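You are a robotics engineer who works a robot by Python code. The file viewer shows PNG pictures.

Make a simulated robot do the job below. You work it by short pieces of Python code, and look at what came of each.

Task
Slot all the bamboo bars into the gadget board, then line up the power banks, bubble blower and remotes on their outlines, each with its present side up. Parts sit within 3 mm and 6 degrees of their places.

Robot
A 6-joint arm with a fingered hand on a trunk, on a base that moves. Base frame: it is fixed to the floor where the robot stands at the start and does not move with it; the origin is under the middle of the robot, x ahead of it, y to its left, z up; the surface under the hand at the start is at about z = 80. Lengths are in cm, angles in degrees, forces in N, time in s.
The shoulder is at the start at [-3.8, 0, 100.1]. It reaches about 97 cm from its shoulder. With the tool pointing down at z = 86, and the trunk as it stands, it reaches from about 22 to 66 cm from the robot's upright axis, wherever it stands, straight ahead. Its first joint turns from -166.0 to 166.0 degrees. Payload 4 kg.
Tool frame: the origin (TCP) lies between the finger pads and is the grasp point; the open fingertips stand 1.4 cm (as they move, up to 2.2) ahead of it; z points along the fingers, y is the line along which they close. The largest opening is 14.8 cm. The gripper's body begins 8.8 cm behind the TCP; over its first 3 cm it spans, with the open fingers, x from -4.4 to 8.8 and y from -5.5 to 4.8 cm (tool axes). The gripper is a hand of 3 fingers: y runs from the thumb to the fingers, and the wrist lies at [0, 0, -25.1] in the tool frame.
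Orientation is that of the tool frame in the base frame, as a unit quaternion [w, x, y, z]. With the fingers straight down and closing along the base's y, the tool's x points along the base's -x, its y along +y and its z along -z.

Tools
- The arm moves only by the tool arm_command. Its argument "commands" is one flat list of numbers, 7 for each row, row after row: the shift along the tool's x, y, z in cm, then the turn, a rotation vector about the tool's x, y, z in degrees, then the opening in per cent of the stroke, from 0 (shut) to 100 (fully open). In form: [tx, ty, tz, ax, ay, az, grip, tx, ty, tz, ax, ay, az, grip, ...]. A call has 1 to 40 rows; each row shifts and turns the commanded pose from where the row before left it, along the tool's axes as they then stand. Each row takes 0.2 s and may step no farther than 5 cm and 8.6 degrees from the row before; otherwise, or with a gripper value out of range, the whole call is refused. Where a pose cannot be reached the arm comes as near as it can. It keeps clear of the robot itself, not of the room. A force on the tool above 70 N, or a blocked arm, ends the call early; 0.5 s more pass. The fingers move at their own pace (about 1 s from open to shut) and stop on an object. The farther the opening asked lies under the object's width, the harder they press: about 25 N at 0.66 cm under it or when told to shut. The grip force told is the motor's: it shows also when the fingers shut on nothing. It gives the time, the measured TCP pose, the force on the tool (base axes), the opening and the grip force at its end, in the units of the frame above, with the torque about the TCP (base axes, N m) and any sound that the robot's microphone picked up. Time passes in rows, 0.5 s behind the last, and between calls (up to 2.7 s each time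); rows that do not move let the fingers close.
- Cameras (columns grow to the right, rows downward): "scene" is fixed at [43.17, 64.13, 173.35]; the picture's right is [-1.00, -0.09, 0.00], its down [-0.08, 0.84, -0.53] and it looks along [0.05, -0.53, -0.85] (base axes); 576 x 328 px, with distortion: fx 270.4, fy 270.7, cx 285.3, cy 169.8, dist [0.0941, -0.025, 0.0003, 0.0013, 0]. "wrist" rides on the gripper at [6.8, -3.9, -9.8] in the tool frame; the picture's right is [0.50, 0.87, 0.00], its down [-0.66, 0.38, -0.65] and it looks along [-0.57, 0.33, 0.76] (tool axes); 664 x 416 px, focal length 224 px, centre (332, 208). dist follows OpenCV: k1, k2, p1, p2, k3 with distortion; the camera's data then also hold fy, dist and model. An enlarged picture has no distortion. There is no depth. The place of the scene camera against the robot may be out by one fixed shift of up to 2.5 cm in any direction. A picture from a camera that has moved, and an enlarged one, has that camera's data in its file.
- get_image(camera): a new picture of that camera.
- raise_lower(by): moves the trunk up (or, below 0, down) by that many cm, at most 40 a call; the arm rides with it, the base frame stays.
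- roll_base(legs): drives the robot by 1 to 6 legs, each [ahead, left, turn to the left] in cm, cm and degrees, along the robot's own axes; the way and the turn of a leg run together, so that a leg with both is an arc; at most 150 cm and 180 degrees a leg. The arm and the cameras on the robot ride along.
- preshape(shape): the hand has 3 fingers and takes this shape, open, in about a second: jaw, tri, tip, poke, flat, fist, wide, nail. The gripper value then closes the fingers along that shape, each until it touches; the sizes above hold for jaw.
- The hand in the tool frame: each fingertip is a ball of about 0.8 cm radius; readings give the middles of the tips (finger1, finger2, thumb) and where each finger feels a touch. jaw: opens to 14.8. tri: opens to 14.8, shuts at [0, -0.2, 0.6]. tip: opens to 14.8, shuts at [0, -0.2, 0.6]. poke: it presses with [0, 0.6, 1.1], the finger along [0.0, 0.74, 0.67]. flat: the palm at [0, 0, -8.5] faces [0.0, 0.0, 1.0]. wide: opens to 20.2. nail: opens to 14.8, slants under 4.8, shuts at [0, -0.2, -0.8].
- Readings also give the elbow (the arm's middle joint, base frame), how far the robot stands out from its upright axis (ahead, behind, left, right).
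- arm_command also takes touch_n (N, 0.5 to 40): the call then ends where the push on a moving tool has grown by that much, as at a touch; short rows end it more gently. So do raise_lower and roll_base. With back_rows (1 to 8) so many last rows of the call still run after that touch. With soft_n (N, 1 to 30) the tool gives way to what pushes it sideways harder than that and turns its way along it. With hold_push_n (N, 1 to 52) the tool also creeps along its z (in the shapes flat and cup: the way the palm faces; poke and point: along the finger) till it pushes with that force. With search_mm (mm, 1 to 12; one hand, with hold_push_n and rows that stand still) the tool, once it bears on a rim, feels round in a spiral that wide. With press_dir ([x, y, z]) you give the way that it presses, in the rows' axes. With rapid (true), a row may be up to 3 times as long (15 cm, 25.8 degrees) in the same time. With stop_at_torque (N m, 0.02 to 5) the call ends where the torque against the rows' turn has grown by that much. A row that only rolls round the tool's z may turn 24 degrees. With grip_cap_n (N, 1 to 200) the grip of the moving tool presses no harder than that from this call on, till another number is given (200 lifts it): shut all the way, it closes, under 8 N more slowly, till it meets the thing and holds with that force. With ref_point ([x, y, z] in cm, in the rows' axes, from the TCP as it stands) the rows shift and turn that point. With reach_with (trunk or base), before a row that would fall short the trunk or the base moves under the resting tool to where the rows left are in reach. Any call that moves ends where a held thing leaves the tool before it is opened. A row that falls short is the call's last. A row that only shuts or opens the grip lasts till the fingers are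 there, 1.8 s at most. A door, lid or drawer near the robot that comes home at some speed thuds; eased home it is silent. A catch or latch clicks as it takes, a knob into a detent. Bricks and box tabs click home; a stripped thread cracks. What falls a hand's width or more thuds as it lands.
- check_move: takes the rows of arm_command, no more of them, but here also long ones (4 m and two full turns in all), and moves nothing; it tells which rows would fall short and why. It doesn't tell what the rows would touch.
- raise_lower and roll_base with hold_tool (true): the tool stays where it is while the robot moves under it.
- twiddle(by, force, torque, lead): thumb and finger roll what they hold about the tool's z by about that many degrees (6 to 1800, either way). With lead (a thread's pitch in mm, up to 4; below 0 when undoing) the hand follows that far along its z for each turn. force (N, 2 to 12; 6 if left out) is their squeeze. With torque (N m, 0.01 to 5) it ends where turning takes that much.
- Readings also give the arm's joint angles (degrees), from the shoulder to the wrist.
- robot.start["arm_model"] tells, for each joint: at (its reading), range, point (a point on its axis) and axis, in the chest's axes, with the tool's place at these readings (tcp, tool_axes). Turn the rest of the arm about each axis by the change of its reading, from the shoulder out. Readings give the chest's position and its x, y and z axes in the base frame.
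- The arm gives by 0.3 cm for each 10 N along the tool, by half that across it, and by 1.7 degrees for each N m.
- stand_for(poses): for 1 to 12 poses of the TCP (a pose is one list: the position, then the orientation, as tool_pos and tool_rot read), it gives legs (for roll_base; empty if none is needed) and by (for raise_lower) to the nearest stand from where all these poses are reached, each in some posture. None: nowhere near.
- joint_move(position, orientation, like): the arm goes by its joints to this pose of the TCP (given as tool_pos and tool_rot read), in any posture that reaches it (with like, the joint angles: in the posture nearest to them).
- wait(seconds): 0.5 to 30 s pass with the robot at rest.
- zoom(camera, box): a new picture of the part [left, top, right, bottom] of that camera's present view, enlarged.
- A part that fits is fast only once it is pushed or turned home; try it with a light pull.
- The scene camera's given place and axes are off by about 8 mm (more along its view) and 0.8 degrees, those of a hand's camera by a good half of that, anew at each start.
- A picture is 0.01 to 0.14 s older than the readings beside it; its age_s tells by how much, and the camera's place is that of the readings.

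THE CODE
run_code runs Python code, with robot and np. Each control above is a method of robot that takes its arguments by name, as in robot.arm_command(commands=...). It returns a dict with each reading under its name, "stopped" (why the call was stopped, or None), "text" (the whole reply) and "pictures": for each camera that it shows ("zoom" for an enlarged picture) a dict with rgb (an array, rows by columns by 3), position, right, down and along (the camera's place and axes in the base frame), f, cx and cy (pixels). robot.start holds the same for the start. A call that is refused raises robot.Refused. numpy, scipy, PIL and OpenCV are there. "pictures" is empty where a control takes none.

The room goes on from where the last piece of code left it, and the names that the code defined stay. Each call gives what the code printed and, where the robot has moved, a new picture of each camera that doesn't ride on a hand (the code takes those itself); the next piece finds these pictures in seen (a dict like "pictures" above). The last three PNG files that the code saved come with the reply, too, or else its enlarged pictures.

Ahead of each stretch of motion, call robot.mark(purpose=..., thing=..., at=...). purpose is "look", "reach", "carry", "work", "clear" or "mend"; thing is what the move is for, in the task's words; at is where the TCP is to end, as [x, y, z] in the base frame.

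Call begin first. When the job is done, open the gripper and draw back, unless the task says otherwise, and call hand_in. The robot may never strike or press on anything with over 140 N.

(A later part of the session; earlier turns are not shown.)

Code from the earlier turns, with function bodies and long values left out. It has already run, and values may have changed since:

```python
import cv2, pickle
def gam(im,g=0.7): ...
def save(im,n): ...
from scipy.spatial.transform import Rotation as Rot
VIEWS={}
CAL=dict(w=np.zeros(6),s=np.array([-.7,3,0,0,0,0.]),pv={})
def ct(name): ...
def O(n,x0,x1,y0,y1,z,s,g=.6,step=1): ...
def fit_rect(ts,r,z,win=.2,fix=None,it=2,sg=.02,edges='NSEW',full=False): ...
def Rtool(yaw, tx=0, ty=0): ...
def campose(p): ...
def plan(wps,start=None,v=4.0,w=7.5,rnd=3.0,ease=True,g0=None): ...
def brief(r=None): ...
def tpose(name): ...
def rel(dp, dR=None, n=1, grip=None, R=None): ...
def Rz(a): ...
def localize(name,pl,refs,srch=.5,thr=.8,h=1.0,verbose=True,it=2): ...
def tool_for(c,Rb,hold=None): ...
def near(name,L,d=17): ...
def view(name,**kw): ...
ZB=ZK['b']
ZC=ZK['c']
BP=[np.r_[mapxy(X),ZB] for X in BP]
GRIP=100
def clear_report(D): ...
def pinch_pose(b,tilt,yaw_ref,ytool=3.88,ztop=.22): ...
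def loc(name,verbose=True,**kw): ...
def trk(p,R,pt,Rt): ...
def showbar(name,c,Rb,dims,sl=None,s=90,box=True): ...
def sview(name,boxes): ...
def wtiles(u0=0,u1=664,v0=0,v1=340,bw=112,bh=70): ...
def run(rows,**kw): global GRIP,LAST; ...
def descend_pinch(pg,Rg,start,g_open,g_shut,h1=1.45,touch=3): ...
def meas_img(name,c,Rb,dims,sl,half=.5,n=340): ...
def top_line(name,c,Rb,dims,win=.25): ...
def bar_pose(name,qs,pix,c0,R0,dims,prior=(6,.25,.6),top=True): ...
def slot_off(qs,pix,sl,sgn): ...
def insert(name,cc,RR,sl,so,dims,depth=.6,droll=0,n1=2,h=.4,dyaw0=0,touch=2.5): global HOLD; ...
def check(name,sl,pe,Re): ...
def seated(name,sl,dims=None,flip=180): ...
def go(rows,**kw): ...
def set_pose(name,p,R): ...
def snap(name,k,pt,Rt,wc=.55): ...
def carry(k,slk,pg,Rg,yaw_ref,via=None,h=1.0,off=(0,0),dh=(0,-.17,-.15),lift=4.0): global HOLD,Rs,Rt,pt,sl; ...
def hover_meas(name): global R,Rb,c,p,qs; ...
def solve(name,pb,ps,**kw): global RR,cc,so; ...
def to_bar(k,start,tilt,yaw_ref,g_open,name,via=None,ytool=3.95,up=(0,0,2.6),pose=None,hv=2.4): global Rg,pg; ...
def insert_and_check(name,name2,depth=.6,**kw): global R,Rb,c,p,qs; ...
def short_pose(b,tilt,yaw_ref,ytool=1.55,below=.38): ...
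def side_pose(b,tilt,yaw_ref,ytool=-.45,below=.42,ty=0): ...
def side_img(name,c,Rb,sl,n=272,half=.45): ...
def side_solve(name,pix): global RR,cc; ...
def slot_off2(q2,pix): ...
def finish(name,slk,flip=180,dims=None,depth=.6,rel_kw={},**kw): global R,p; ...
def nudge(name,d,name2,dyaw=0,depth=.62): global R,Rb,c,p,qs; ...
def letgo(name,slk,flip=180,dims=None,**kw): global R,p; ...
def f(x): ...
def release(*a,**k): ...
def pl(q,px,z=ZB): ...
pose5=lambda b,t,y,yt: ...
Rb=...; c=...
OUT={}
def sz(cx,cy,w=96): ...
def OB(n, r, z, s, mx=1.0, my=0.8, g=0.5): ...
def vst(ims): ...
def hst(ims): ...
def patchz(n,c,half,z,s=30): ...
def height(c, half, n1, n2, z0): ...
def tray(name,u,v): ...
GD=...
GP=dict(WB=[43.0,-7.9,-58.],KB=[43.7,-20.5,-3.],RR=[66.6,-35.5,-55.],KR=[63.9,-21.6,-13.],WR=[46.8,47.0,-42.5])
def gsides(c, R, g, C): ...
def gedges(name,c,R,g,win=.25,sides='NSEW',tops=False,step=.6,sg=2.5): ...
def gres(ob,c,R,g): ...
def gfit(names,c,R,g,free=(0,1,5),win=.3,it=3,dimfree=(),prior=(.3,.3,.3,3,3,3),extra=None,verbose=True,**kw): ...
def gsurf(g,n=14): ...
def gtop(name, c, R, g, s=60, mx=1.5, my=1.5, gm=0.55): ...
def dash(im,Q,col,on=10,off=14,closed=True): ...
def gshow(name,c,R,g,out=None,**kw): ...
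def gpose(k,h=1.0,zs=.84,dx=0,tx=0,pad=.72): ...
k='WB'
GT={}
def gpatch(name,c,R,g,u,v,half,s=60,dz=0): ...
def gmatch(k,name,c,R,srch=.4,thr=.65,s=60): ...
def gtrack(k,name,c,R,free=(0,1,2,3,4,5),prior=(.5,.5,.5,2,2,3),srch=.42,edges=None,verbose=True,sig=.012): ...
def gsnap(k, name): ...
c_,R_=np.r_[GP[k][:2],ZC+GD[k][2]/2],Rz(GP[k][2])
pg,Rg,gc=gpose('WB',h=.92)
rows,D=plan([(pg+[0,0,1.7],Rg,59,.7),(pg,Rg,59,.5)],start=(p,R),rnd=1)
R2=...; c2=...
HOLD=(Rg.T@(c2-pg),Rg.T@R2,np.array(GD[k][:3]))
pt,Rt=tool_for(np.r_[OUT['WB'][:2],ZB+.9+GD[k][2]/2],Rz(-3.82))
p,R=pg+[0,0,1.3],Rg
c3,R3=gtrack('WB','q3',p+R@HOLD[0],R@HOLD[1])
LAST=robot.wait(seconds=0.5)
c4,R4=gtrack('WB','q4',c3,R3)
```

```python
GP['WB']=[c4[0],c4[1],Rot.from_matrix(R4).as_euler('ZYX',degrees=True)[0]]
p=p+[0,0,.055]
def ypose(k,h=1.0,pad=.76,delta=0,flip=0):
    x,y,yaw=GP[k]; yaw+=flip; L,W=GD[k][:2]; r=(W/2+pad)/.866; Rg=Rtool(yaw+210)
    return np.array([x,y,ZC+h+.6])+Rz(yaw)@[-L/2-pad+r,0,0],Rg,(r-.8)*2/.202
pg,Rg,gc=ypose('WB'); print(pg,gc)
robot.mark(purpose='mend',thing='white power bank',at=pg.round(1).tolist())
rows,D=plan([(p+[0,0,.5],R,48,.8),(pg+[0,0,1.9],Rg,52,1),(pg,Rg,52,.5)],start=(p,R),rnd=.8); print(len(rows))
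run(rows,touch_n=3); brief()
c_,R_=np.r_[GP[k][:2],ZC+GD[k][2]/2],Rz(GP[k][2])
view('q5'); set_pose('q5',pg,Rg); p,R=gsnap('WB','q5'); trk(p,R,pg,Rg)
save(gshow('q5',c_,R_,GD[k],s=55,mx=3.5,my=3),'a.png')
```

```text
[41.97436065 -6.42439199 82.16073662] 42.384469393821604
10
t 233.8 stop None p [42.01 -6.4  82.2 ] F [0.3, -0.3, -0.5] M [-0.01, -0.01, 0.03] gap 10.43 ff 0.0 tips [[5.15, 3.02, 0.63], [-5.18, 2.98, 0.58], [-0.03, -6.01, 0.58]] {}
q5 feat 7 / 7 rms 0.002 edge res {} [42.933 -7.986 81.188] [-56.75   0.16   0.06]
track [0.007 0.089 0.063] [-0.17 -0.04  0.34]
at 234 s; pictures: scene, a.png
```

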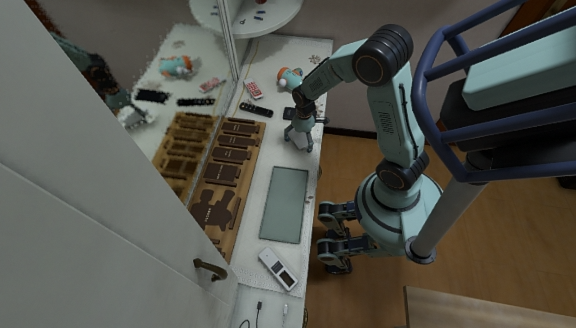

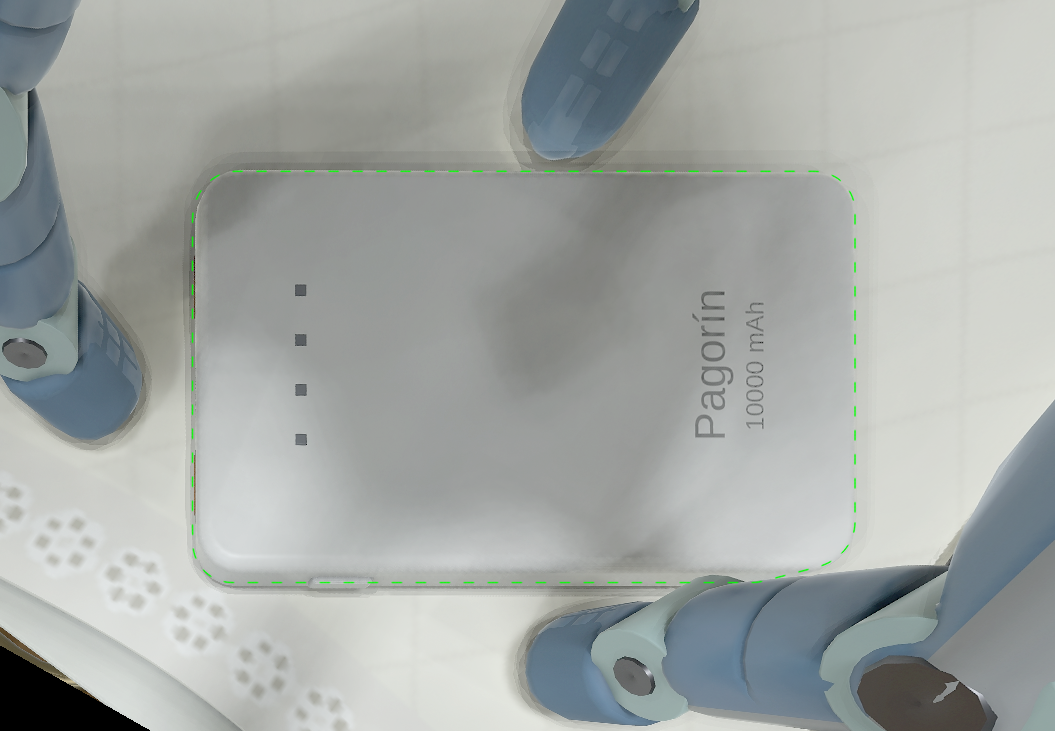

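```python
def inhand(k,name,p,R,c=None,Rb=None,show=True,**kw):
    global HOLD
    if c is None: c,Rb=p+R@HOLD[0],R@HOLD[1]
    view(name); set_pose(name,p,R); c2,R2=gtrack(k,name,c,Rb,**kw)
    H=(R.T@(c2-p),R.T@R2,np.array(GD[k][:3])); print('in tool',H[0].round(3),'turn',Rot.from_matrix(Rb.T@R2).as_euler('xyz',degrees=True).round(2),'top at tool z',round(H[0][2]-GD[k][2]/2,2)); HOLD=H
    if show: save(gshow(name,c2,R2,GD[k],s=45,mx=3,my=3),'a.png')
    return c2,R2
run([[0]*6+[44],[0]*6+[30]],grip_cap_n=15); brief()
c2,R2=inhand('WB','q6',p,R,c_,R_)
```

```text
t 235.9 stop None p [42.01 -6.4  82.18] F [-0.2, 0.4, -1.2] M [0.0, 0.03, 0.0] gap 7.81 ff 15.1 tips [[3.96, 2.13, 0.63], [-4.06, 2.52, 0.56], [0.06, -4.81, 0.58]] {'touch': [[3.53, 1.96, 0.62], [-3.93, 1.96, 0.58], [-0.17, -4.21, 0.65]]}
q6 feat 7 / 7 rms 0.001 edge res {} [43.089 -8.01  81.362] [-55.06   0.29   0.23]
in tool [-1.73  -1.016  0.867] turn [0.23 0.29 1.35] top at tool z 0.17
at 236 s; pictures: scene, a.png
```

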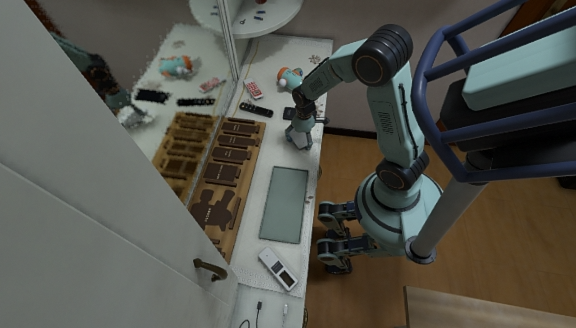

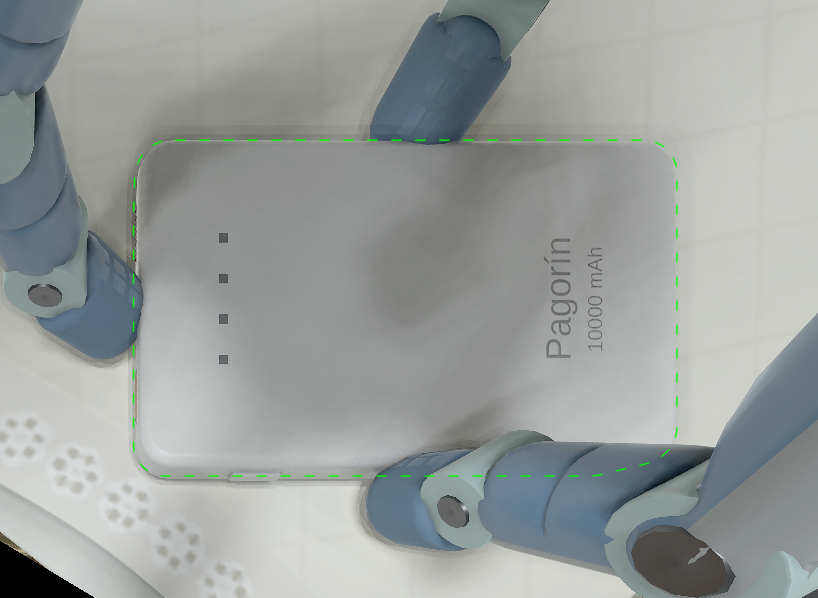

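```python
pt,Rt=tool_for(np.r_[OUT['WB'][:2],ZB+1.1+GD[k][2]/2],Rz(-3.82))
robot.mark(purpose='carry',thing='white power bank',at=pt.round(1).tolist())
run(rel([0,0,.3],None,1,R=R)+rel([0,0,.9],None,2,R=R)); brief()
p=p+[0,0,1.2]
c3,R3=inhand('WB','q7',p,R)
```

```text
t 236.8 stop None p [41.99 -6.61 83.43] F [-0.8, -0.4, -1.7] M [0.05, 0.0, 0.02] gap 7.81 ff 15.0 tips [[3.74, 2.28, 0.72], [-4.18, 2.44, 0.58], [0.06, -4.81, 0.58]] {'touch': [[3.42, 1.92, 0.62], [-3.95, 1.97, 0.63], [-0.34, -4.28, 0.6]]}
q7 feat 7 / 7 rms 0.001 edge res {} [43.1   -8.021 82.555] [-55.62   0.6    0.23]
in tool [-1.744 -1.021  0.874] turn [ 0.    0.31 -0.56] top at tool z 0.18
at 237 s; pictures: scene, a.png
```

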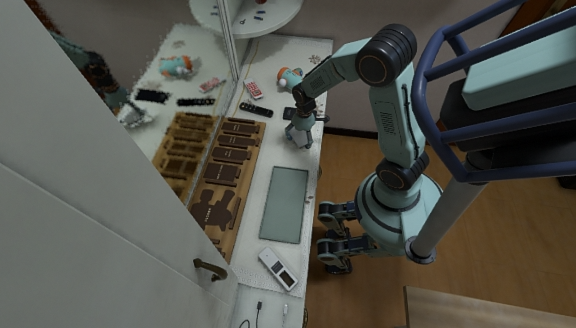

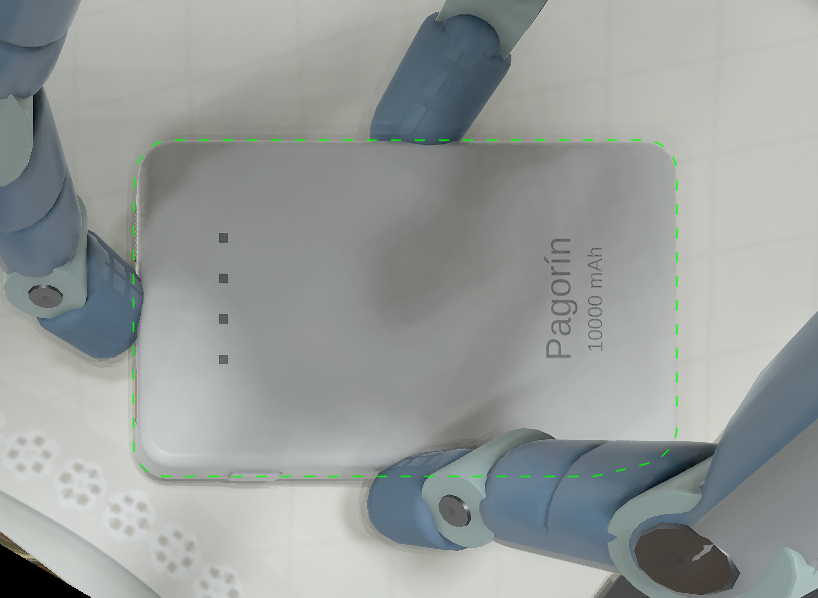

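```python
def gcarry(k,p,R,hb=1.7,via=None,Rb=None,off=(0,0,0),lift=None,**kw):
    global pt,Rt
    pt,Rt=tool_for(np.r_[OUT[k][:2],ZB+hb+GD[k][2]/2]+off,Rz(-3.82) if Rb is None else Rb)
    robot.mark(purpose='carry',thing=NAME[k],at=(pt-[0,0,hb-1.1]).round(1).tolist())
    top=pt[2]+1.8
    rows,D=plan([(p+[0,0,.8],R,GRIP,.9),(np.r_[p[:2],lift or top],R,GRIP,1.6)]+(via or [])+[(np.r_[pt[:2]+[-.6,0],top],Rt,GRIP),(pt,Rt,GRIP,1.2)],start=(p,R),rnd=2,**{'v':3.5,**kw})
    go(rows); brief()
NAME=dict(WB='white power bank',KB='black power bank',RR='red remote',KR='black remote',WR='white remote',BL='bubble blower')
def gerr(k,c,Rb):
    Ro=Rz(-3.82); e=Ro.T@(c-np.r_[OUT[k][:2],ZB+GD[k][2]/2]); a=Rot.from_matrix(Ro.T@Rb).as_euler('xyz',degrees=True); print(k,'off (along, left, up)',e.round(3),'turn',a.round(2)); return e,a
def ghover(k,name,**kw):
    global p,R,c,Rb,HOLD
    p,R=loc(name); trk(p,R,pt,Rt); c,Rb=gtrack(k,name,p+R@HOLD[0],R@HOLD[1],**kw)
    HOLD=(R.T@(c-p),R.T@Rb,HOLD[2]); print('in tool',HOLD[0].round(3)); gerr(k,c,Rb)
    save(gshow(name,c,Rb,GD[k],OUT[k],s=60,mx=3,my=3),'a.png')
gcarry('WB',p,R); ghover('WB','q8')
```

```text
t 240.5 stop None p [71.33 12.55 84.96] F [-0.2, -1.2, -1.8] M [0.01, -0.01, -0.03] gap 7.76 ff 14.1 tips [[3.65, 2.29, 0.55], [-4.18, 2.44, 0.58], [0.06, -4.81, 0.58]] {'touch': [[3.25, 2.02, 0.57], [-3.88, 2.05, 0.6], [-0.13, -4.44, 0.55]]}
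q8 n 12 corr [ 0.226  0.039 -0.073 -0.045  0.086  0.076] rms 0.006
track [ 0.428 -0.445 -0.22 ] [-0.44 -0.19 -0.34]
q8 feat 7 / 7 rms 0.001 edge res {} [73.665 12.36  84.021] [-4.49 -0.13 -0.55]
in tool [-1.82  -1.098  0.89 ]
WB off (along, left, up) [ 0.564 -0.464  1.474] turn [-0.55 -0.13 -0.67]
at 240 s; pictures: scene, a.png
```

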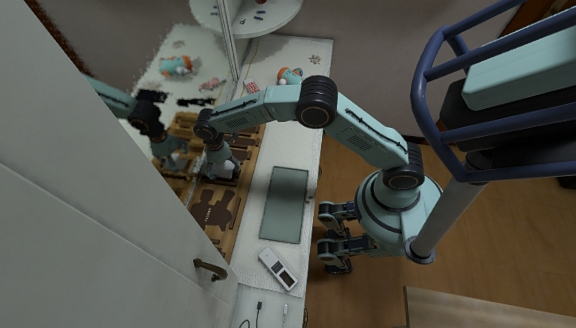

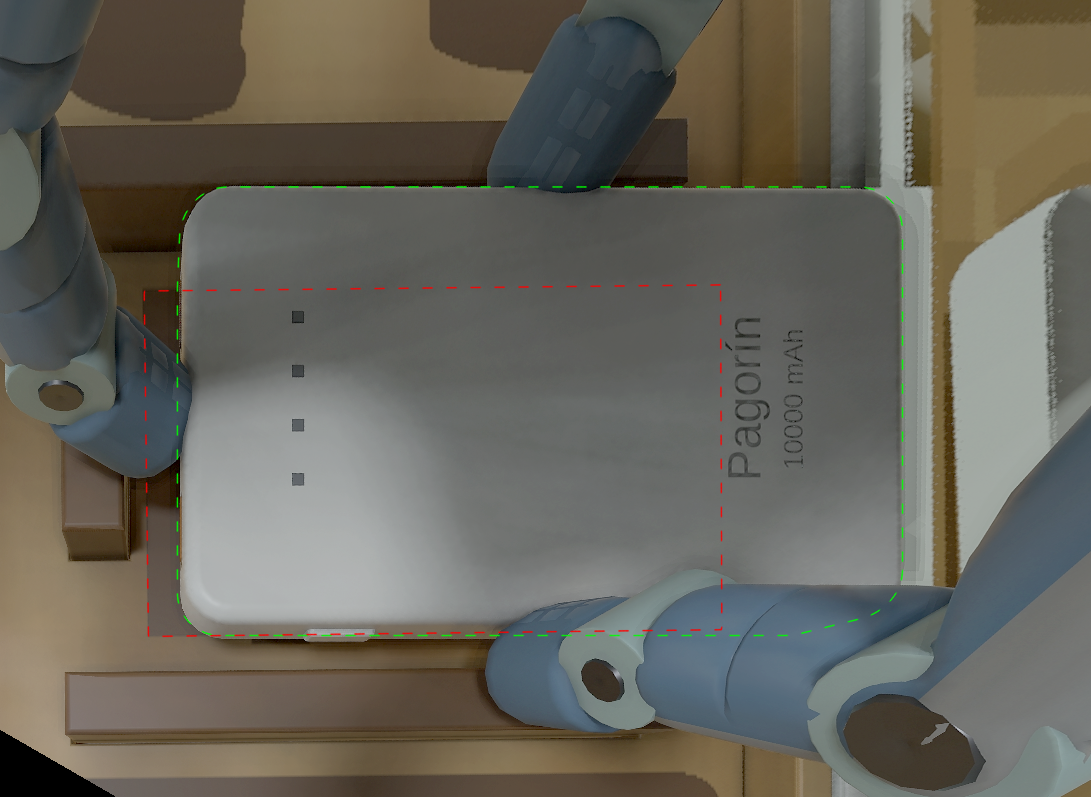

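```python
def gcorrect(k,name,hb,n=2,aim=(0,0),tilt=(0,0),touch=2.5,**kw):
    global pt,Rt
    Ro=Rz(-3.82); Rw=Ro@Rot.from_euler('xy',tilt,degrees=True).as_matrix()
    pt,Rt=tool_for(np.r_[OUT[k][:2],ZB+hb+GD[k][2]/2]+Ro@[aim[0],aim[1],0],Rw)
    d=pt-p; w=np.degrees(Rot.from_matrix(Rt@R.T).as_rotvec())
    dz1=min(0,d[2]*.3) if d[2]<0 else d[2]
    rows=rel(np.r_[d[:2],dz1],w,n,R=R)
    if d[2]-dz1<-.02: rows+=rel([0,0,d[2]-dz1],None,max(1,int(np.ceil((dz1-d[2])/.3))),R=Rt)
    run(rows,touch_n=touch); brief(); ghover(k,name,**kw)
gcorrect('WB','q9',1.22)
```

```text
t 241.3 stop None p [70.84 13.08 84.72] F [0.0, -0.9, -1.0] M [-0.02, 0.08, 0.02] gap 7.76 ff 15.1 tips [[3.64, 2.2, 0.55], [-4.18, 2.44, 0.58], [0.06, -4.81, 0.58]] {'touch': [[3.39, 1.99, 0.58], [-3.91, 2.0, 0.6], [-0.26, -4.37, 0.55]]}
q9 n 12 corr [ 0.178 -0.07   0.087 -0.028 -0.104  0.17 ] rms 0.005
track [ 0.01  -0.033  0.189] [ 0.01  0.08 -0.07]
q9 feat 7 / 7 rms 0.0 edge res {} [73.141 12.827 83.95 ] [-3.81  0.06  0.  ]
in tool [-1.82  -1.095  0.893]
WB off (along, left, up) [ 0.01  -0.033  1.403] turn [0.   0.06 0.01]
at 241 s; pictures: scene, a.png
```

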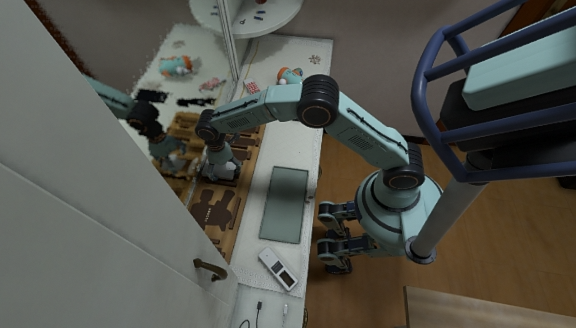

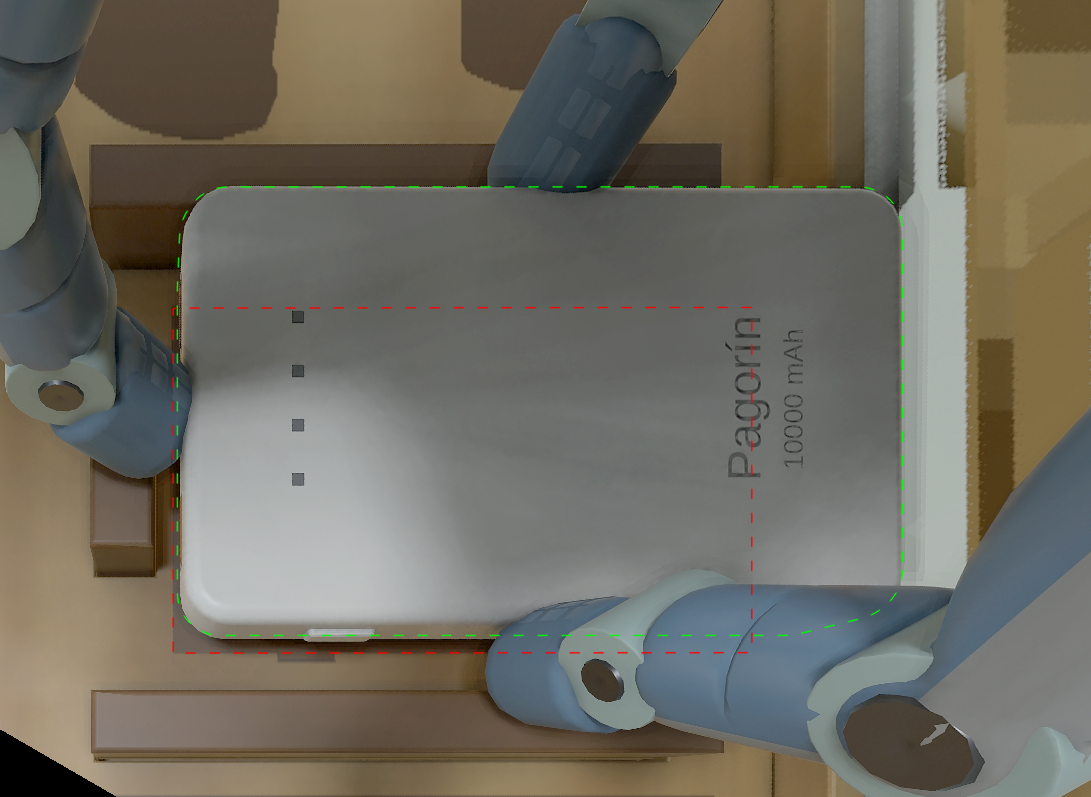

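```python
run(rel([0,0,-.42],None,3,R=R),touch_n=2); brief(); pt=p-[0,0,.42]; Rt=R; ghover('WB','q10')
```

```text
>> ["stopped in row 2: the force on the tool changed by as much as was asked; the commanded pose now lies on the row's line, as far along as the tool got"]
t 242.2 stop stopped in row 2: the force on the tool changed by as much as was asked; the commanded pose now lies on the row's line, as far along as the tool got p [70.84 13.08 84.7 ] F [0.7, -0.6, -1.3] M [0.01, 0.09, 0.01] gap 7.76 ff 14.8 tips [[3.64, 2.2, 0.55], [-4.18, 2.44, 0.58], [0.06, -4.81, 0.58]] {'touch': [[3.43, 2.0, 0.69], [-3.79, 1.93, 0.65], [-0.22, -4.39, 0.63]]}
q10 n 12 corr [ 0.204 -0.059  0.    -0.01  -0.127  0.203] rms 0.004
track [0.03  0.015 0.318] [0.02 0.08 0.01]
q10 feat 7 / 7 rms 0.001 edge res {} [73.176 12.836 83.852] [-3.74  0.29  0.06]
in tool [-1.822 -1.104  0.886]
WB off (along, left, up) [ 0.044 -0.022  1.306] turn [0.06 0.29 0.08]
at 242 s; pictures: scene, a.png
```

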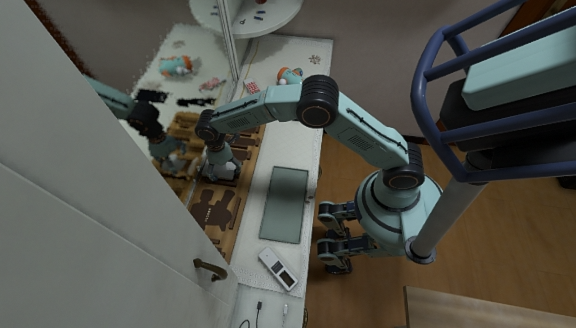

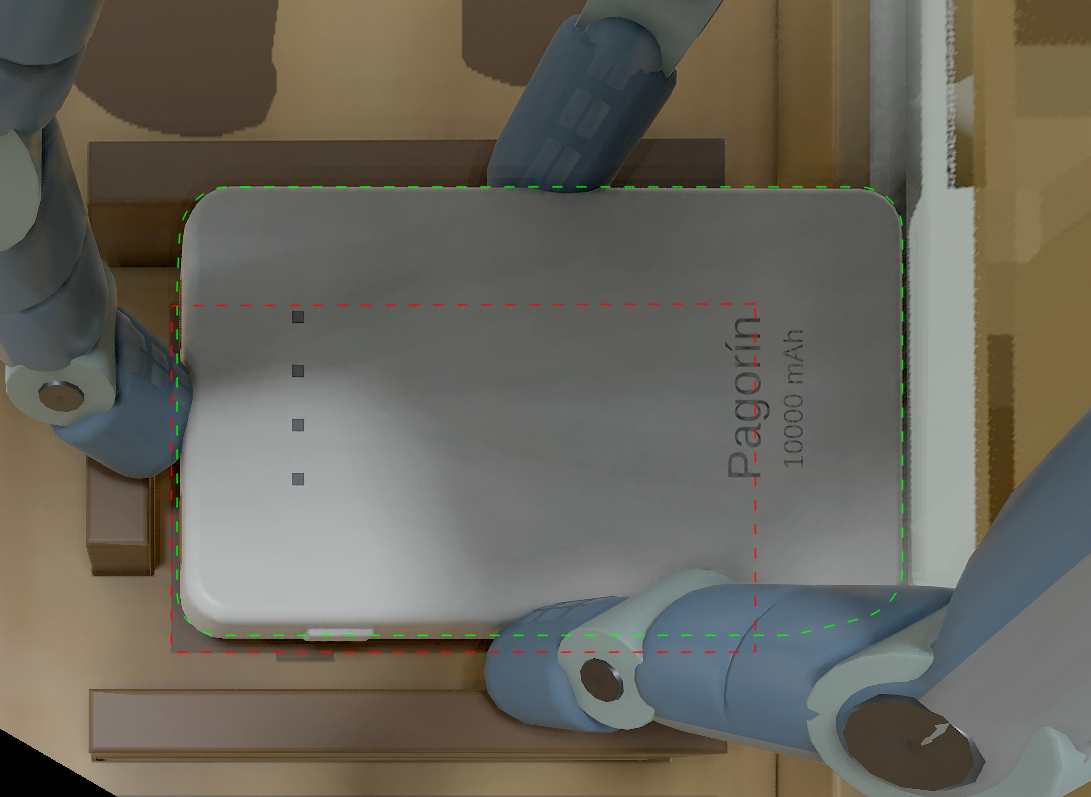

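```python
def gdrop(k,name,g,**kw):
    global p,R,c,Rb
    robot.mark(purpose='clear',thing=NAME[k],at=(p+[0,0,3]).round(1).tolist())
    run([[0]*6+[g]]); brief()
    p,R=loc(name); c,Rb=gtrack(k,name,np.r_[OUT[k][:2],ZB+GD[k][2]/2],Rz(-3.82),prior=(.5,.5,.1,.5,.5,5),srch=.6,**kw); gerr(k,c,Rb)
    save(gshow(name,c,Rb,GD[k],OUT[k],s=60,mx=3,my=3),'a.png')
gdrop('WB','q11',52)
```

```text
t 243.9 stop None p [70.84 13.01 84.7 ] F [-0.3, 0.2, -0.6] M [0.0, 0.03, 0.01] gap 10.84 ff 0.1 tips [[5.41, 3.12, 0.53], [-5.28, 3.08, 0.65], [0.1, -6.12, 0.6]] {}
q11 n 14 corr [ 0.426 -0.025  0.026 -0.085 -0.109  0.292] rms 0.007
q11 feat 7 / 7 rms 0.001 edge res {} [73.336 12.757 82.651] [-5.06 -0.25  0.  ]
WB off (along, left, up) [ 0.209 -0.089  0.105] turn [ 0.   -0.25 -1.24]
at 244 s; pictures: scene, a.png
```

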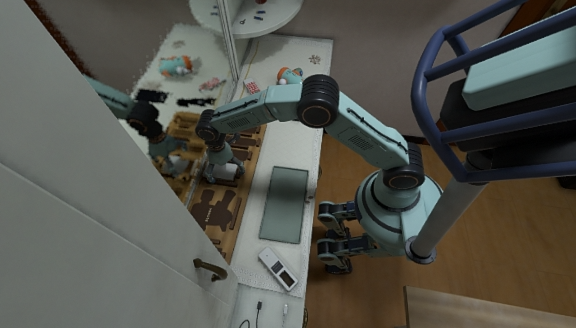

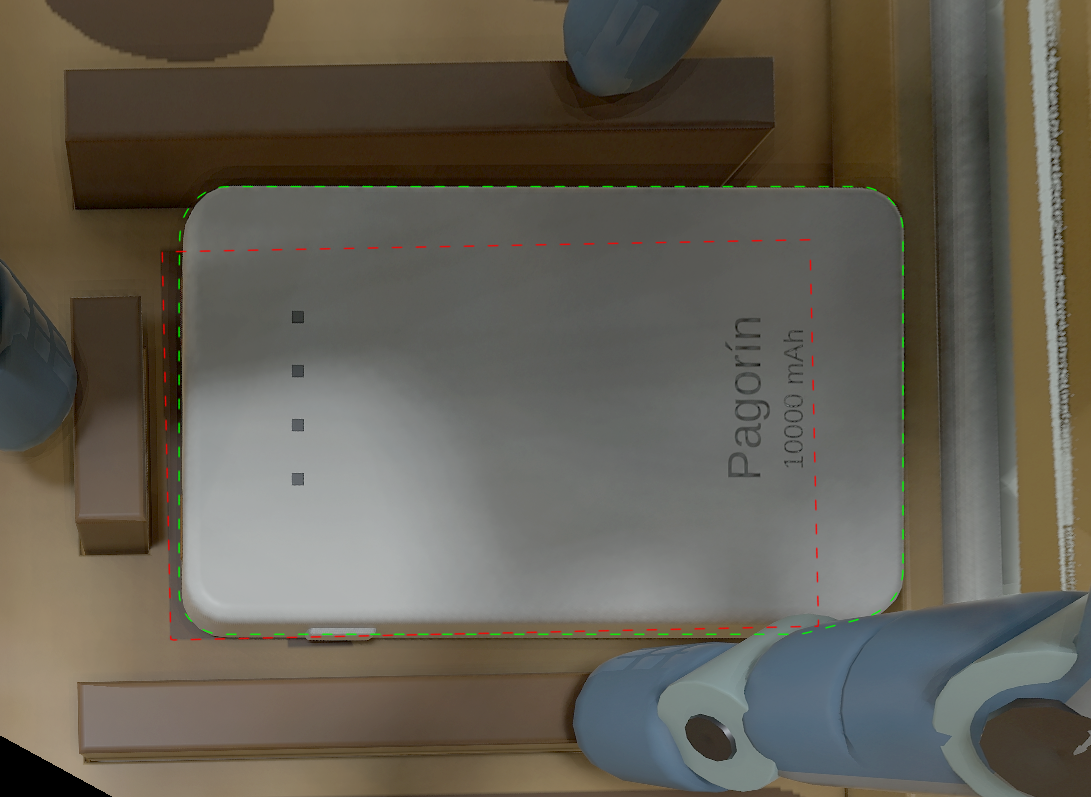

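```python
print([tpose(n)[0].round(3) for n in('q9','q10','q11')],[campose(VIEWS[n]['full'])[0].round(3) for n in('q9','q10','q11')])
sview('s5',[sz(232,135),sz(215,215),sz(228,175)])
for k_ in('WR','KR'):
    print(k_,(fit_rect(ct('s5'),OUT[k_],ZB,win=.3,edges='NSE',fix=True)[0]-OUT[k_]).round(3))
def shift2(n1,n2,c,half,z):
    a=patchz(n1,c,half,z); b=patchz(n2,c,half+.5,z)
    if a is None or b is None: return None
    m=cv2.matchTemplate(b,a,cv2.TM_CCOEFF_NORMED); _,mx,_,(u,v)=cv2.minMaxLoc(m)
    if not(0<u<m.shape[1]-1 and 0<v<m.shape[0]-1): return None
    du=.5*(m[v,u-1]-m[v,u+1])/(m[v,u-1]-2*m[v,u]+m[v,u+1]); dv=.5*(m[v-1,u]-m[v+1,u])/(m[v-1,u]-2*m[v,u]+m[v+1,u])
    return (-np.array([v+dv-(m.shape[0]-1)/2,u+du-(m.shape[1]-1)/2])/30).round(3),round(float(mx),2)
for c_ in((71.2,-10.4),(73.6,31),(67.5,35.5),(75.5,23)): print(c_,shift2('s0','s5',np.array(c_),1.3,ZB))
save(O('s5',58,84,-18,40,ZB,22),'a.png')
```

```text
[array([71.014, 13.017, 84.813]), array([71.043, 13.032, 84.711]), array([71.25 , 12.998, 84.722])] [array([70.837, 13.079, 84.721]), array([70.841, 13.077, 84.703]), array([70.839, 13.015, 84.697])]
WR [ 0.036 -0.007 -0.301  0.     0.   ]
KR [-0.383  0.105 -0.482 -0.    -0.   ]
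(71.2, -10.4) (array([ 0.198, -0.371], dtype=float32), 0.1)
(73.6, 31) (array([-0.263,  0.088], dtype=float32), 0.98)
(67.5, 35.5) (array([-0.242,  0.132], dtype=float32), 0.95)
(75.5, 23) (array([-0.202,  0.357], dtype=float32), 0.12)
at 244 s; pictures: a.png
```

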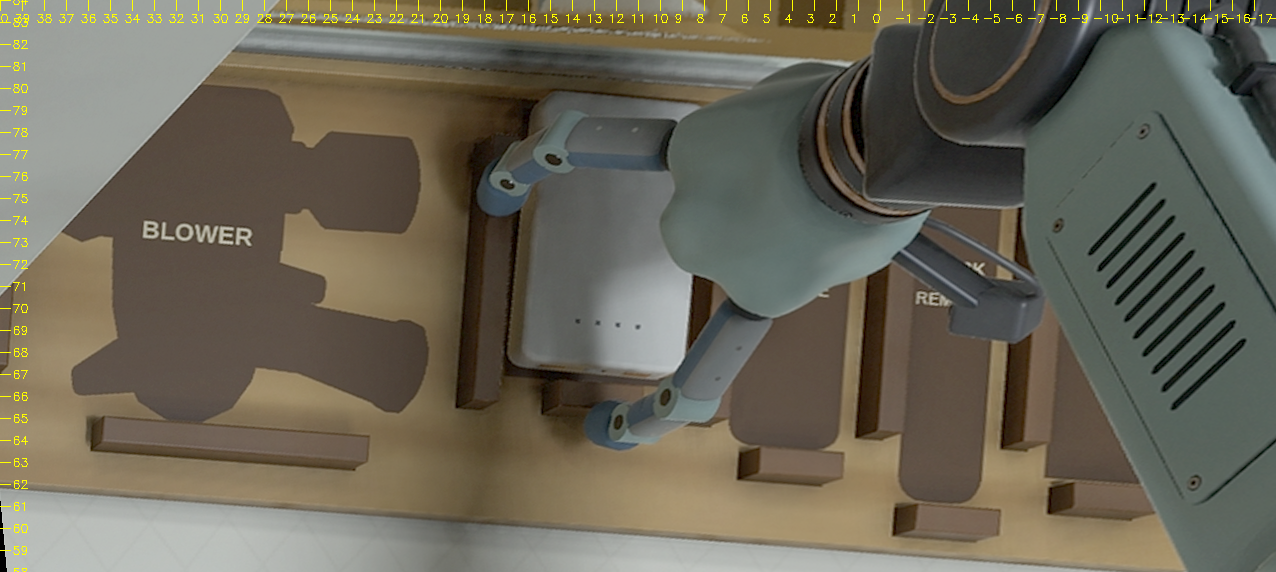

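```python
def gslide(k,name,d,dyaw,g=24,up=.65,push=6,shift=(0,0),ztop=None,extra=.08):
    # press the three tips on the top and slide by d (board axes), turning about the gadget's middle
    global p,R,c,Rb
    Ro=Rz(-3.82); zc=(ztop or c[2]+GD[k][2]/2)+1.54; p1=np.r_[p[:2],zc+.12]+Ro@[shift[0],shift[1],0]
    robot.mark(purpose='mend',thing=NAME[k],at=p1.round(1).tolist())
    zu=max(p[2],zc+up-.1)
    rows=rel([0,0,zu-p[2]],None,2,R=R)+rel(np.r_[(p1-p)[:2],0],None,max(3,int(np.linalg.norm(shift)/1.2)+1),g,R=R)+rel(np.r_[0,0,p1[2]-zu],None,2,g,R=R)
    run(rows); d=np.array(d,float); d=d*(1+extra/np.linalg.norm(d)); p2=c+Rz(dyaw)@(p1-c)+Ro@[d[0],d[1],0]
    run([[0]*6+[g]]*2+rel(np.r_[(p2-p1)[:2],0],[0,0,dyaw],3,g,R=R)+[[0]*6+[g]],hold_push_n=push); brief()
    p,R=loc(name); c,Rb=gtrack(k,name,c+Ro@[d[0]*.7,d[1]*.7,0],Rz(dyaw*.7)@Rb,prior=(.5,.5,.1,.5,.5,5)); gerr(k,c,Rb)
    save(gshow(name,c,Rb,GD[k],OUT[k],s=60,mx=3,my=3),'a.png')
gslide('WB','q12',(-.25,.09),1.24)
```

```text
t 248.8 stop None p [70.39 12.93 84.95] F [0.7, -0.3, 7.9] M [0.05, 0.1, -0.03] gap 4.75 ff 0.1 tips [[2.6, 1.51, 0.51], [-2.77, 1.6, 0.67], [0.05, -3.14, 0.6]] {'touch': [[2.5, 1.28, 1.52], [-2.55, 1.92, 1.49], None]}
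too few 0
q12 feat 7 / 7 rms 0.002 edge res {} [72.72  12.614 82.702] [-5.44 -0.26  0.03]
WB off (along, left, up) [-0.396 -0.273  0.156] turn [ 0.03 -0.26 -1.62]
at 249 s; pictures: scene, a.png
```

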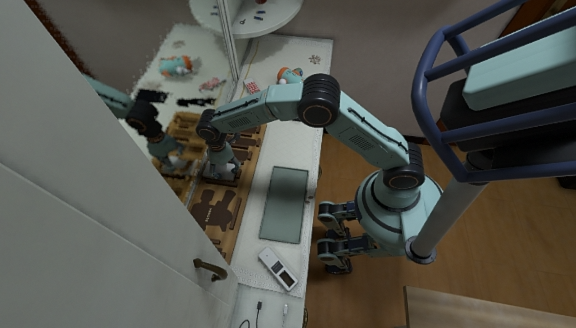

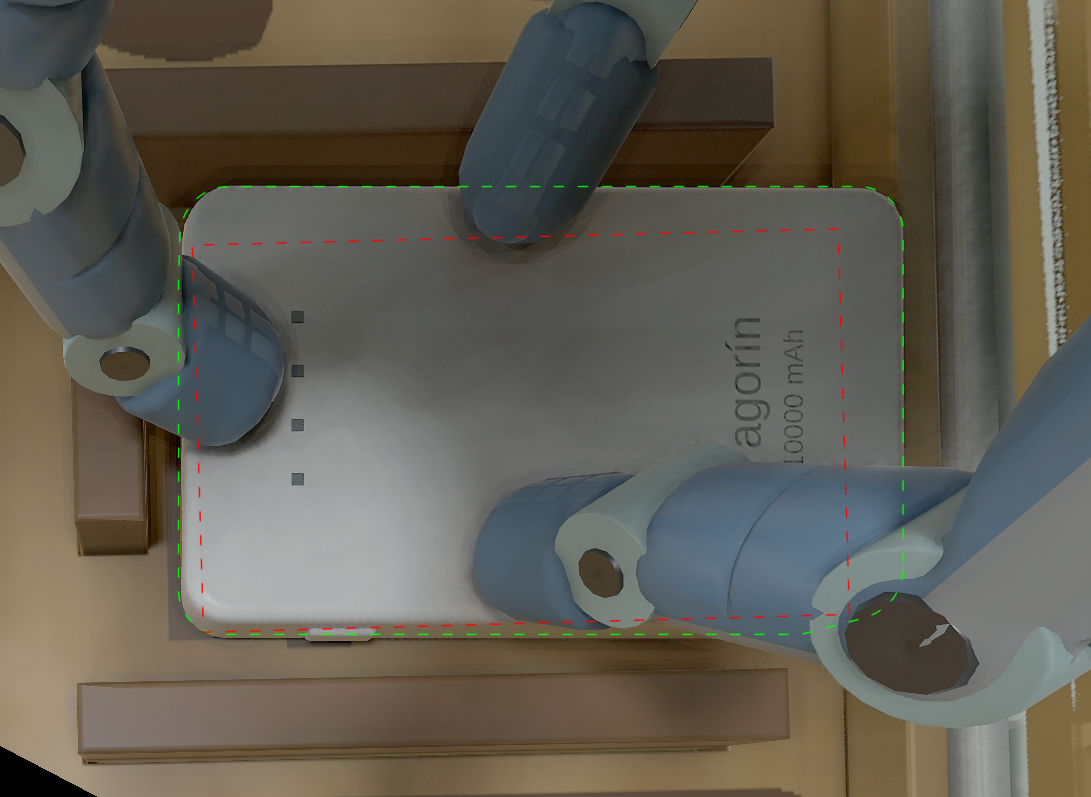

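```python
print(np.round(BP,1).tolist())
sview('s6',[sz(232,135),sz(215,215),sz(228,175)])
for c_ in((73.6,31),(67.5,35.5),(66.5,22),(62,-3.5),(63.2,-11.5),(64.5,5.5)): print(c_,shift2('s5','s6',np.array(c_),1.3,ZB))
```

```text
[[75.7, 46.8, 81.9], [75.5, 43.4, 81.9], [73.7, 32.3, 81.9], [73.6, 29.6, 81.9], [73.4, 14.8, 81.9], [73.2, 11.0, 81.9], [72.8, 3.7, 81.9], [71.4, 4.8, 81.9], [71.3, 3.0, 81.9], [71.8, -10.7, 81.9], [66.9, 36.2, 81.9], [75.0, 37.2, 81.9], [80.0, 33.8, 81.9], [79.7, 27.3, 81.9], [77.7, 21.5, 81.9], [74.2, 21.5, 81.9], [66.2, 21.4, 81.9], [71.3, 25.5, 81.9], [67.5, 28.4, 81.9], [68.7, 34.4, 81.9], [73.5, 34.8, 81.9], [71.9, 26.0, 81.9], [64.7, 6.2, 81.9], [64.5, 2.3, 81.9], [78.2, 5.5, 81.9], [78.1, 1.4, 81.9], [78.9, 8.8, 81.9], [79.3, 16.1, 81.9], [67.5, 16.7, 81.9], [67.0, 9.7, 81.9], [81.4, 48.1, 81.9], [81.0, 41.3, 81.9], [66.4, 49.0, 81.9], [66.1, 42.2, 81.9], [63.0, -7.7, 81.9], [62.7, -12.0, 81.9], [77.4, -12.8, 81.9], [65.8, 22.2, 81.9], [69.8, 21.7, 81.9], [71.5, 25.9, 81.9], [74.0, 22.2, 81.9], [77.8, 22.0, 81.9], [73.9, 15.4, 81.9], [72.1, -3.4, 81.9], [70.7, -3.5, 81.9], [77.7, -1.6, 81.9], [77.5, -4.2, 81.9], [62.3, -1.5, 81.9], [62.1, -4.0, 81.9], [77.3, -8.4, 81.9], [71.3, -9.1, 81.9], [69.9, -9.2, 81.9], [69.4, 9.6, 81.9]]
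(73.6, 31) (array([-0.008,  0.008], dtype=float32), 0.99)
(67.5, 35.5) (array([-0.019,  0.041], dtype=float32), 0.91)
(66.5, 22) (array([-0.016,  0.008], dtype=float32), 0.92)
(62, -3.5) (array([0.001, 0.008], dtype=float32), 0.95)
(63.2, -11.5) (array([-0.01 , -0.129], dtype=float32), 0.88)
(64.5, 5.5) (array([-0.006,  0.016], dtype=float32), 0.96)
at 249 s; pictures: 4228_zoom.png, 4229_zoom.png, 4230_zoom.png
```

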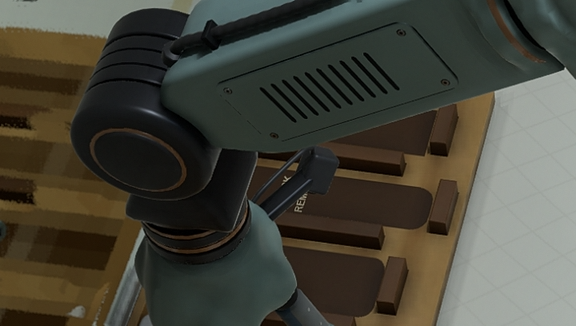

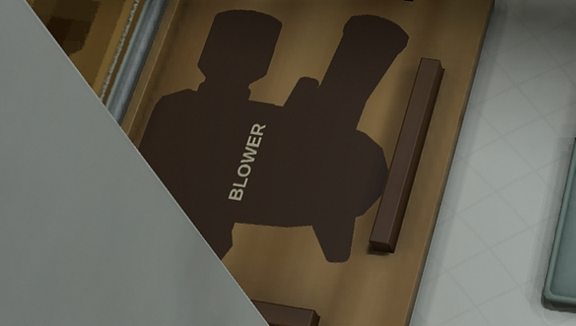

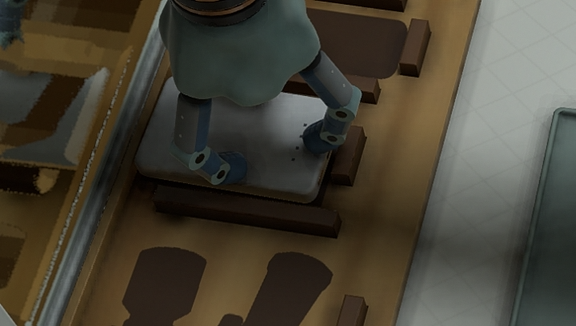

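```python
BM=dict(c=np.array([72.,15.,0]),d=np.array([-.325,.10,0]),a=-.19)   # how the board has moved since the start
def toB(p_,R_=None):
    q=BM['c']+Rz(-BM['a'])@(np.array(p_,float)-BM['c']-BM['d']); return q if R_ is None else (q,Rz(-BM['a'])@R_)
def toW(p_,R_=None):
    q=BM['c']+BM['d']+Rz(BM['a'])@(np.array(p_,float)-BM['c']); return q if R_ is None else (q,Rz(BM['a'])@R_)
def boardify(name):
    V=VIEWS[name]
    if V.get('B'): return
    V['full']=dict(V['full']); V['tiles']=[dict(t) for t in V['tiles']]
    for t in [V['full']]+V['tiles']:
        t['position']=toB(t['position'])
        for a in('right','down','along'): t[a]=Rz(-BM['a'])@np.array(t[a],float)
    V['B']=True; CAL['pv'].pop(name,None)
def locB(name,new=True,verbose=True,guess=None):
    if new: view(name)
    boardify(name); L=near(name,BP)
    if guess is not None: set_pose(name,*guess)
    ok=localize(name,L[:40],['v1','v0','s0'],thr=.85,h=.9,verbose=verbose)
    if ok is None: ok=localize(name,L[:40],['v1','v0','s0'],thr=.85,h=.9,srch=.9,verbose=verbose)
    return tpose(name)
loc0=loc; loc=locB
p,R=locB('q12',new=False); print(p); c,Rb=gtrack(k,'q12',np.r_[OUT[k][:2],ZB+.8]+[.2,-.1,0],Rz(-5),prior=(.5,.5,.1,.5,.5,5)); gerr(k,c,Rb)
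save(gshow('q12',c,Rb,GD[k],OUT[k],s=60,mx=3,my=3),'a.png')
```

```text
q12 n 11 corr [ 0.299  0.197 -0.091  0.106 -0.081  0.163] rms 0.007
[71.01299367 13.05306109 84.88222641]
q12 feat 7 / 7 rms 0.003 edge res {} [73.344 12.748 82.649] [-5.   -0.17  0.03]
WB off (along, left, up) [ 0.218 -0.098  0.103] turn [ 0.03 -0.17 -1.18]
at 249 s; pictures: a.png
```

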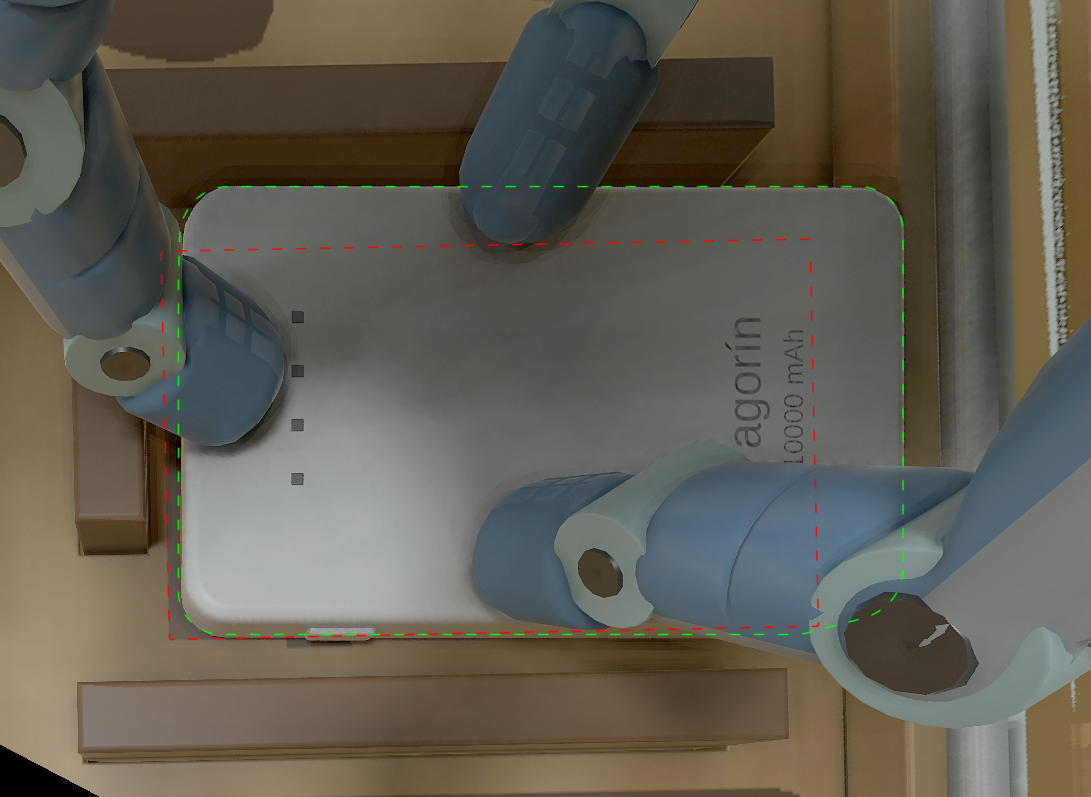

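```python
def gdrag(k,name,d,dyaw=0,push=6,n=2):
    global p,R,c,Rb
    Ro=Rz(-3.82); p2=c+Rz(dyaw)@(p-c)+Ro@[d[0],d[1],0]
    run(rel(np.r_[(p2-p)[:2],0],[0,0,dyaw],n,R=R),hold_push_n=push); brief()
    p0=p; p,R=loc(name); print('hand moved',(p-p0).round(3)); c,Rb=gtrack(k,name,c,Rb,prior=(.5,.5,.1,.5,.5,5),srch=.6); gerr(k,c,Rb)
    save(gshow(name,c,Rb,GD[k],OUT[k],s=60,mx=3,my=3),'a.png')
gdrag('WB','q13',(-.3,.1),.5)
```

```text
t 249.5 stop None p [70.11 13.21 84.87] F [1.9, -0.2, 7.2] M [-0.01, 0.15, 0.0] gap 4.82 ff 0.0 tips [[2.68, 1.47, 0.58], [-2.73, 1.67, 0.59], [0.05, -3.14, 0.6]] {'touch': [[2.62, 1.49, 1.46], [-2.8, 1.58, 1.45], None]}
q13 n 10 corr [ 0.432  0.031  0.022  0.035 -0.105  0.169] rms 0.006
hand moved [-0.143  0.104  0.021]
q13 feat 7 / 7 rms 0.001 edge res {} [73.324 12.752 82.649] [-5.01 -0.26  0.03]
WB off (along, left, up) [ 0.198 -0.096  0.103] turn [ 0.03 -0.26 -1.19]
at 249 s; pictures: scene, a.png
```

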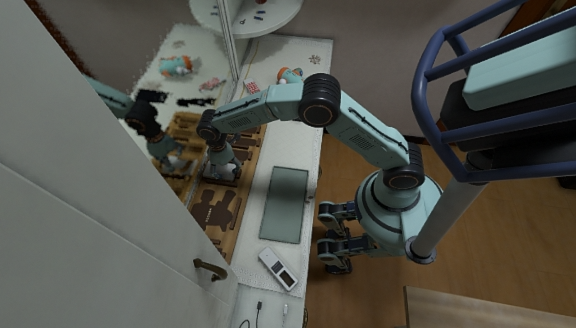

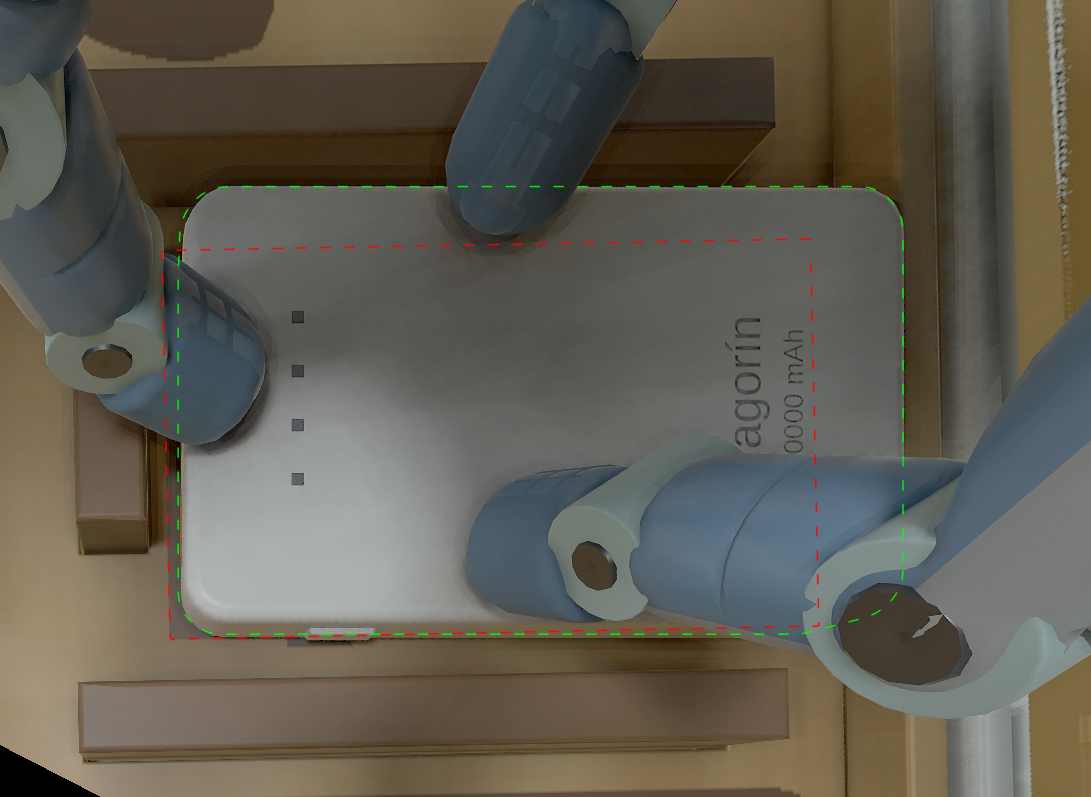

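```python
sview('s7',[sz(232,135),sz(215,215),sz(228,175)])
for c_ in((73.6,31),(67.5,35.5),(66.5,22),(62,-3.5),(64.5,5.5)): print(c_,shift2('s6','s7',np.array(c_),1.3,ZB))
print('bank',shift2('s5','s7',np.array((69,11.3)),.6,ZB+1.45),shift2('s6','s7',np.array((78,15.5)),1,ZB+1.45))
print(LAST['text'])
save(hst([gam(VIEWS[n]['tiles'][2]['rgb'],.6) for n in('s6','s7')]),'a.png')
```

```text
(73.6, 31) (array([-0.052,  0.016], dtype=float32), 0.97)
(67.5, 35.5) (array([-0.073,  0.051], dtype=float32), 0.91)
(66.5, 22) (array([-0.072,  0.023], dtype=float32), 0.93)
(62, -3.5) (array([-0.076,  0.017], dtype=float32), 0.95)
(64.5, 5.5) (array([-0.066,  0.026], dtype=float32), 0.96)
bank (array([-0.083,  0.031], dtype=float32), 0.97) None
time_s: 249.5
tool_pos: [70.36, 13.22, 84.8]
tool_rot: [0.005, -0.236, 0.972, 0.0]
contact_force: [1.9, -0.2, 7.2]
moment: [-0.01, 0.15, 0.0]
finger_gap: 4.82
finger_force: 0.0
shape: wide
fingertips: [[2.68, 1.47, 0.58], [-2.73, 1.67, 0.59], [0.05, -3.14, 0.6]]
touch: [[2.62, 1.49, 1.46], [-2.8, 1.58, 1.45], -]
joint angles: [3.0, 32.4, 0.0, 77.4, 0.9, 58.3, -120.7]
elbow: [38.24, 15.0, 124.46]
joints allow a turn about the tool's z of: [290.0, -50.0]
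trunk travel left (down, up): [-15.0, 16.7]
robot x, y, heading: [13.58, 16.02, -0.1]
stands out: [61.4, 31.6, 35.7, 26.0]
chest position: [6.98, 16.07, 100.59]
chest axes: [[0.9806, 0.0009, -0.1958], [-0.0009, 1.0, 0.0], [0.1958, 0.0001, 0.9806]]
at 249 s; pictures: a.png
```

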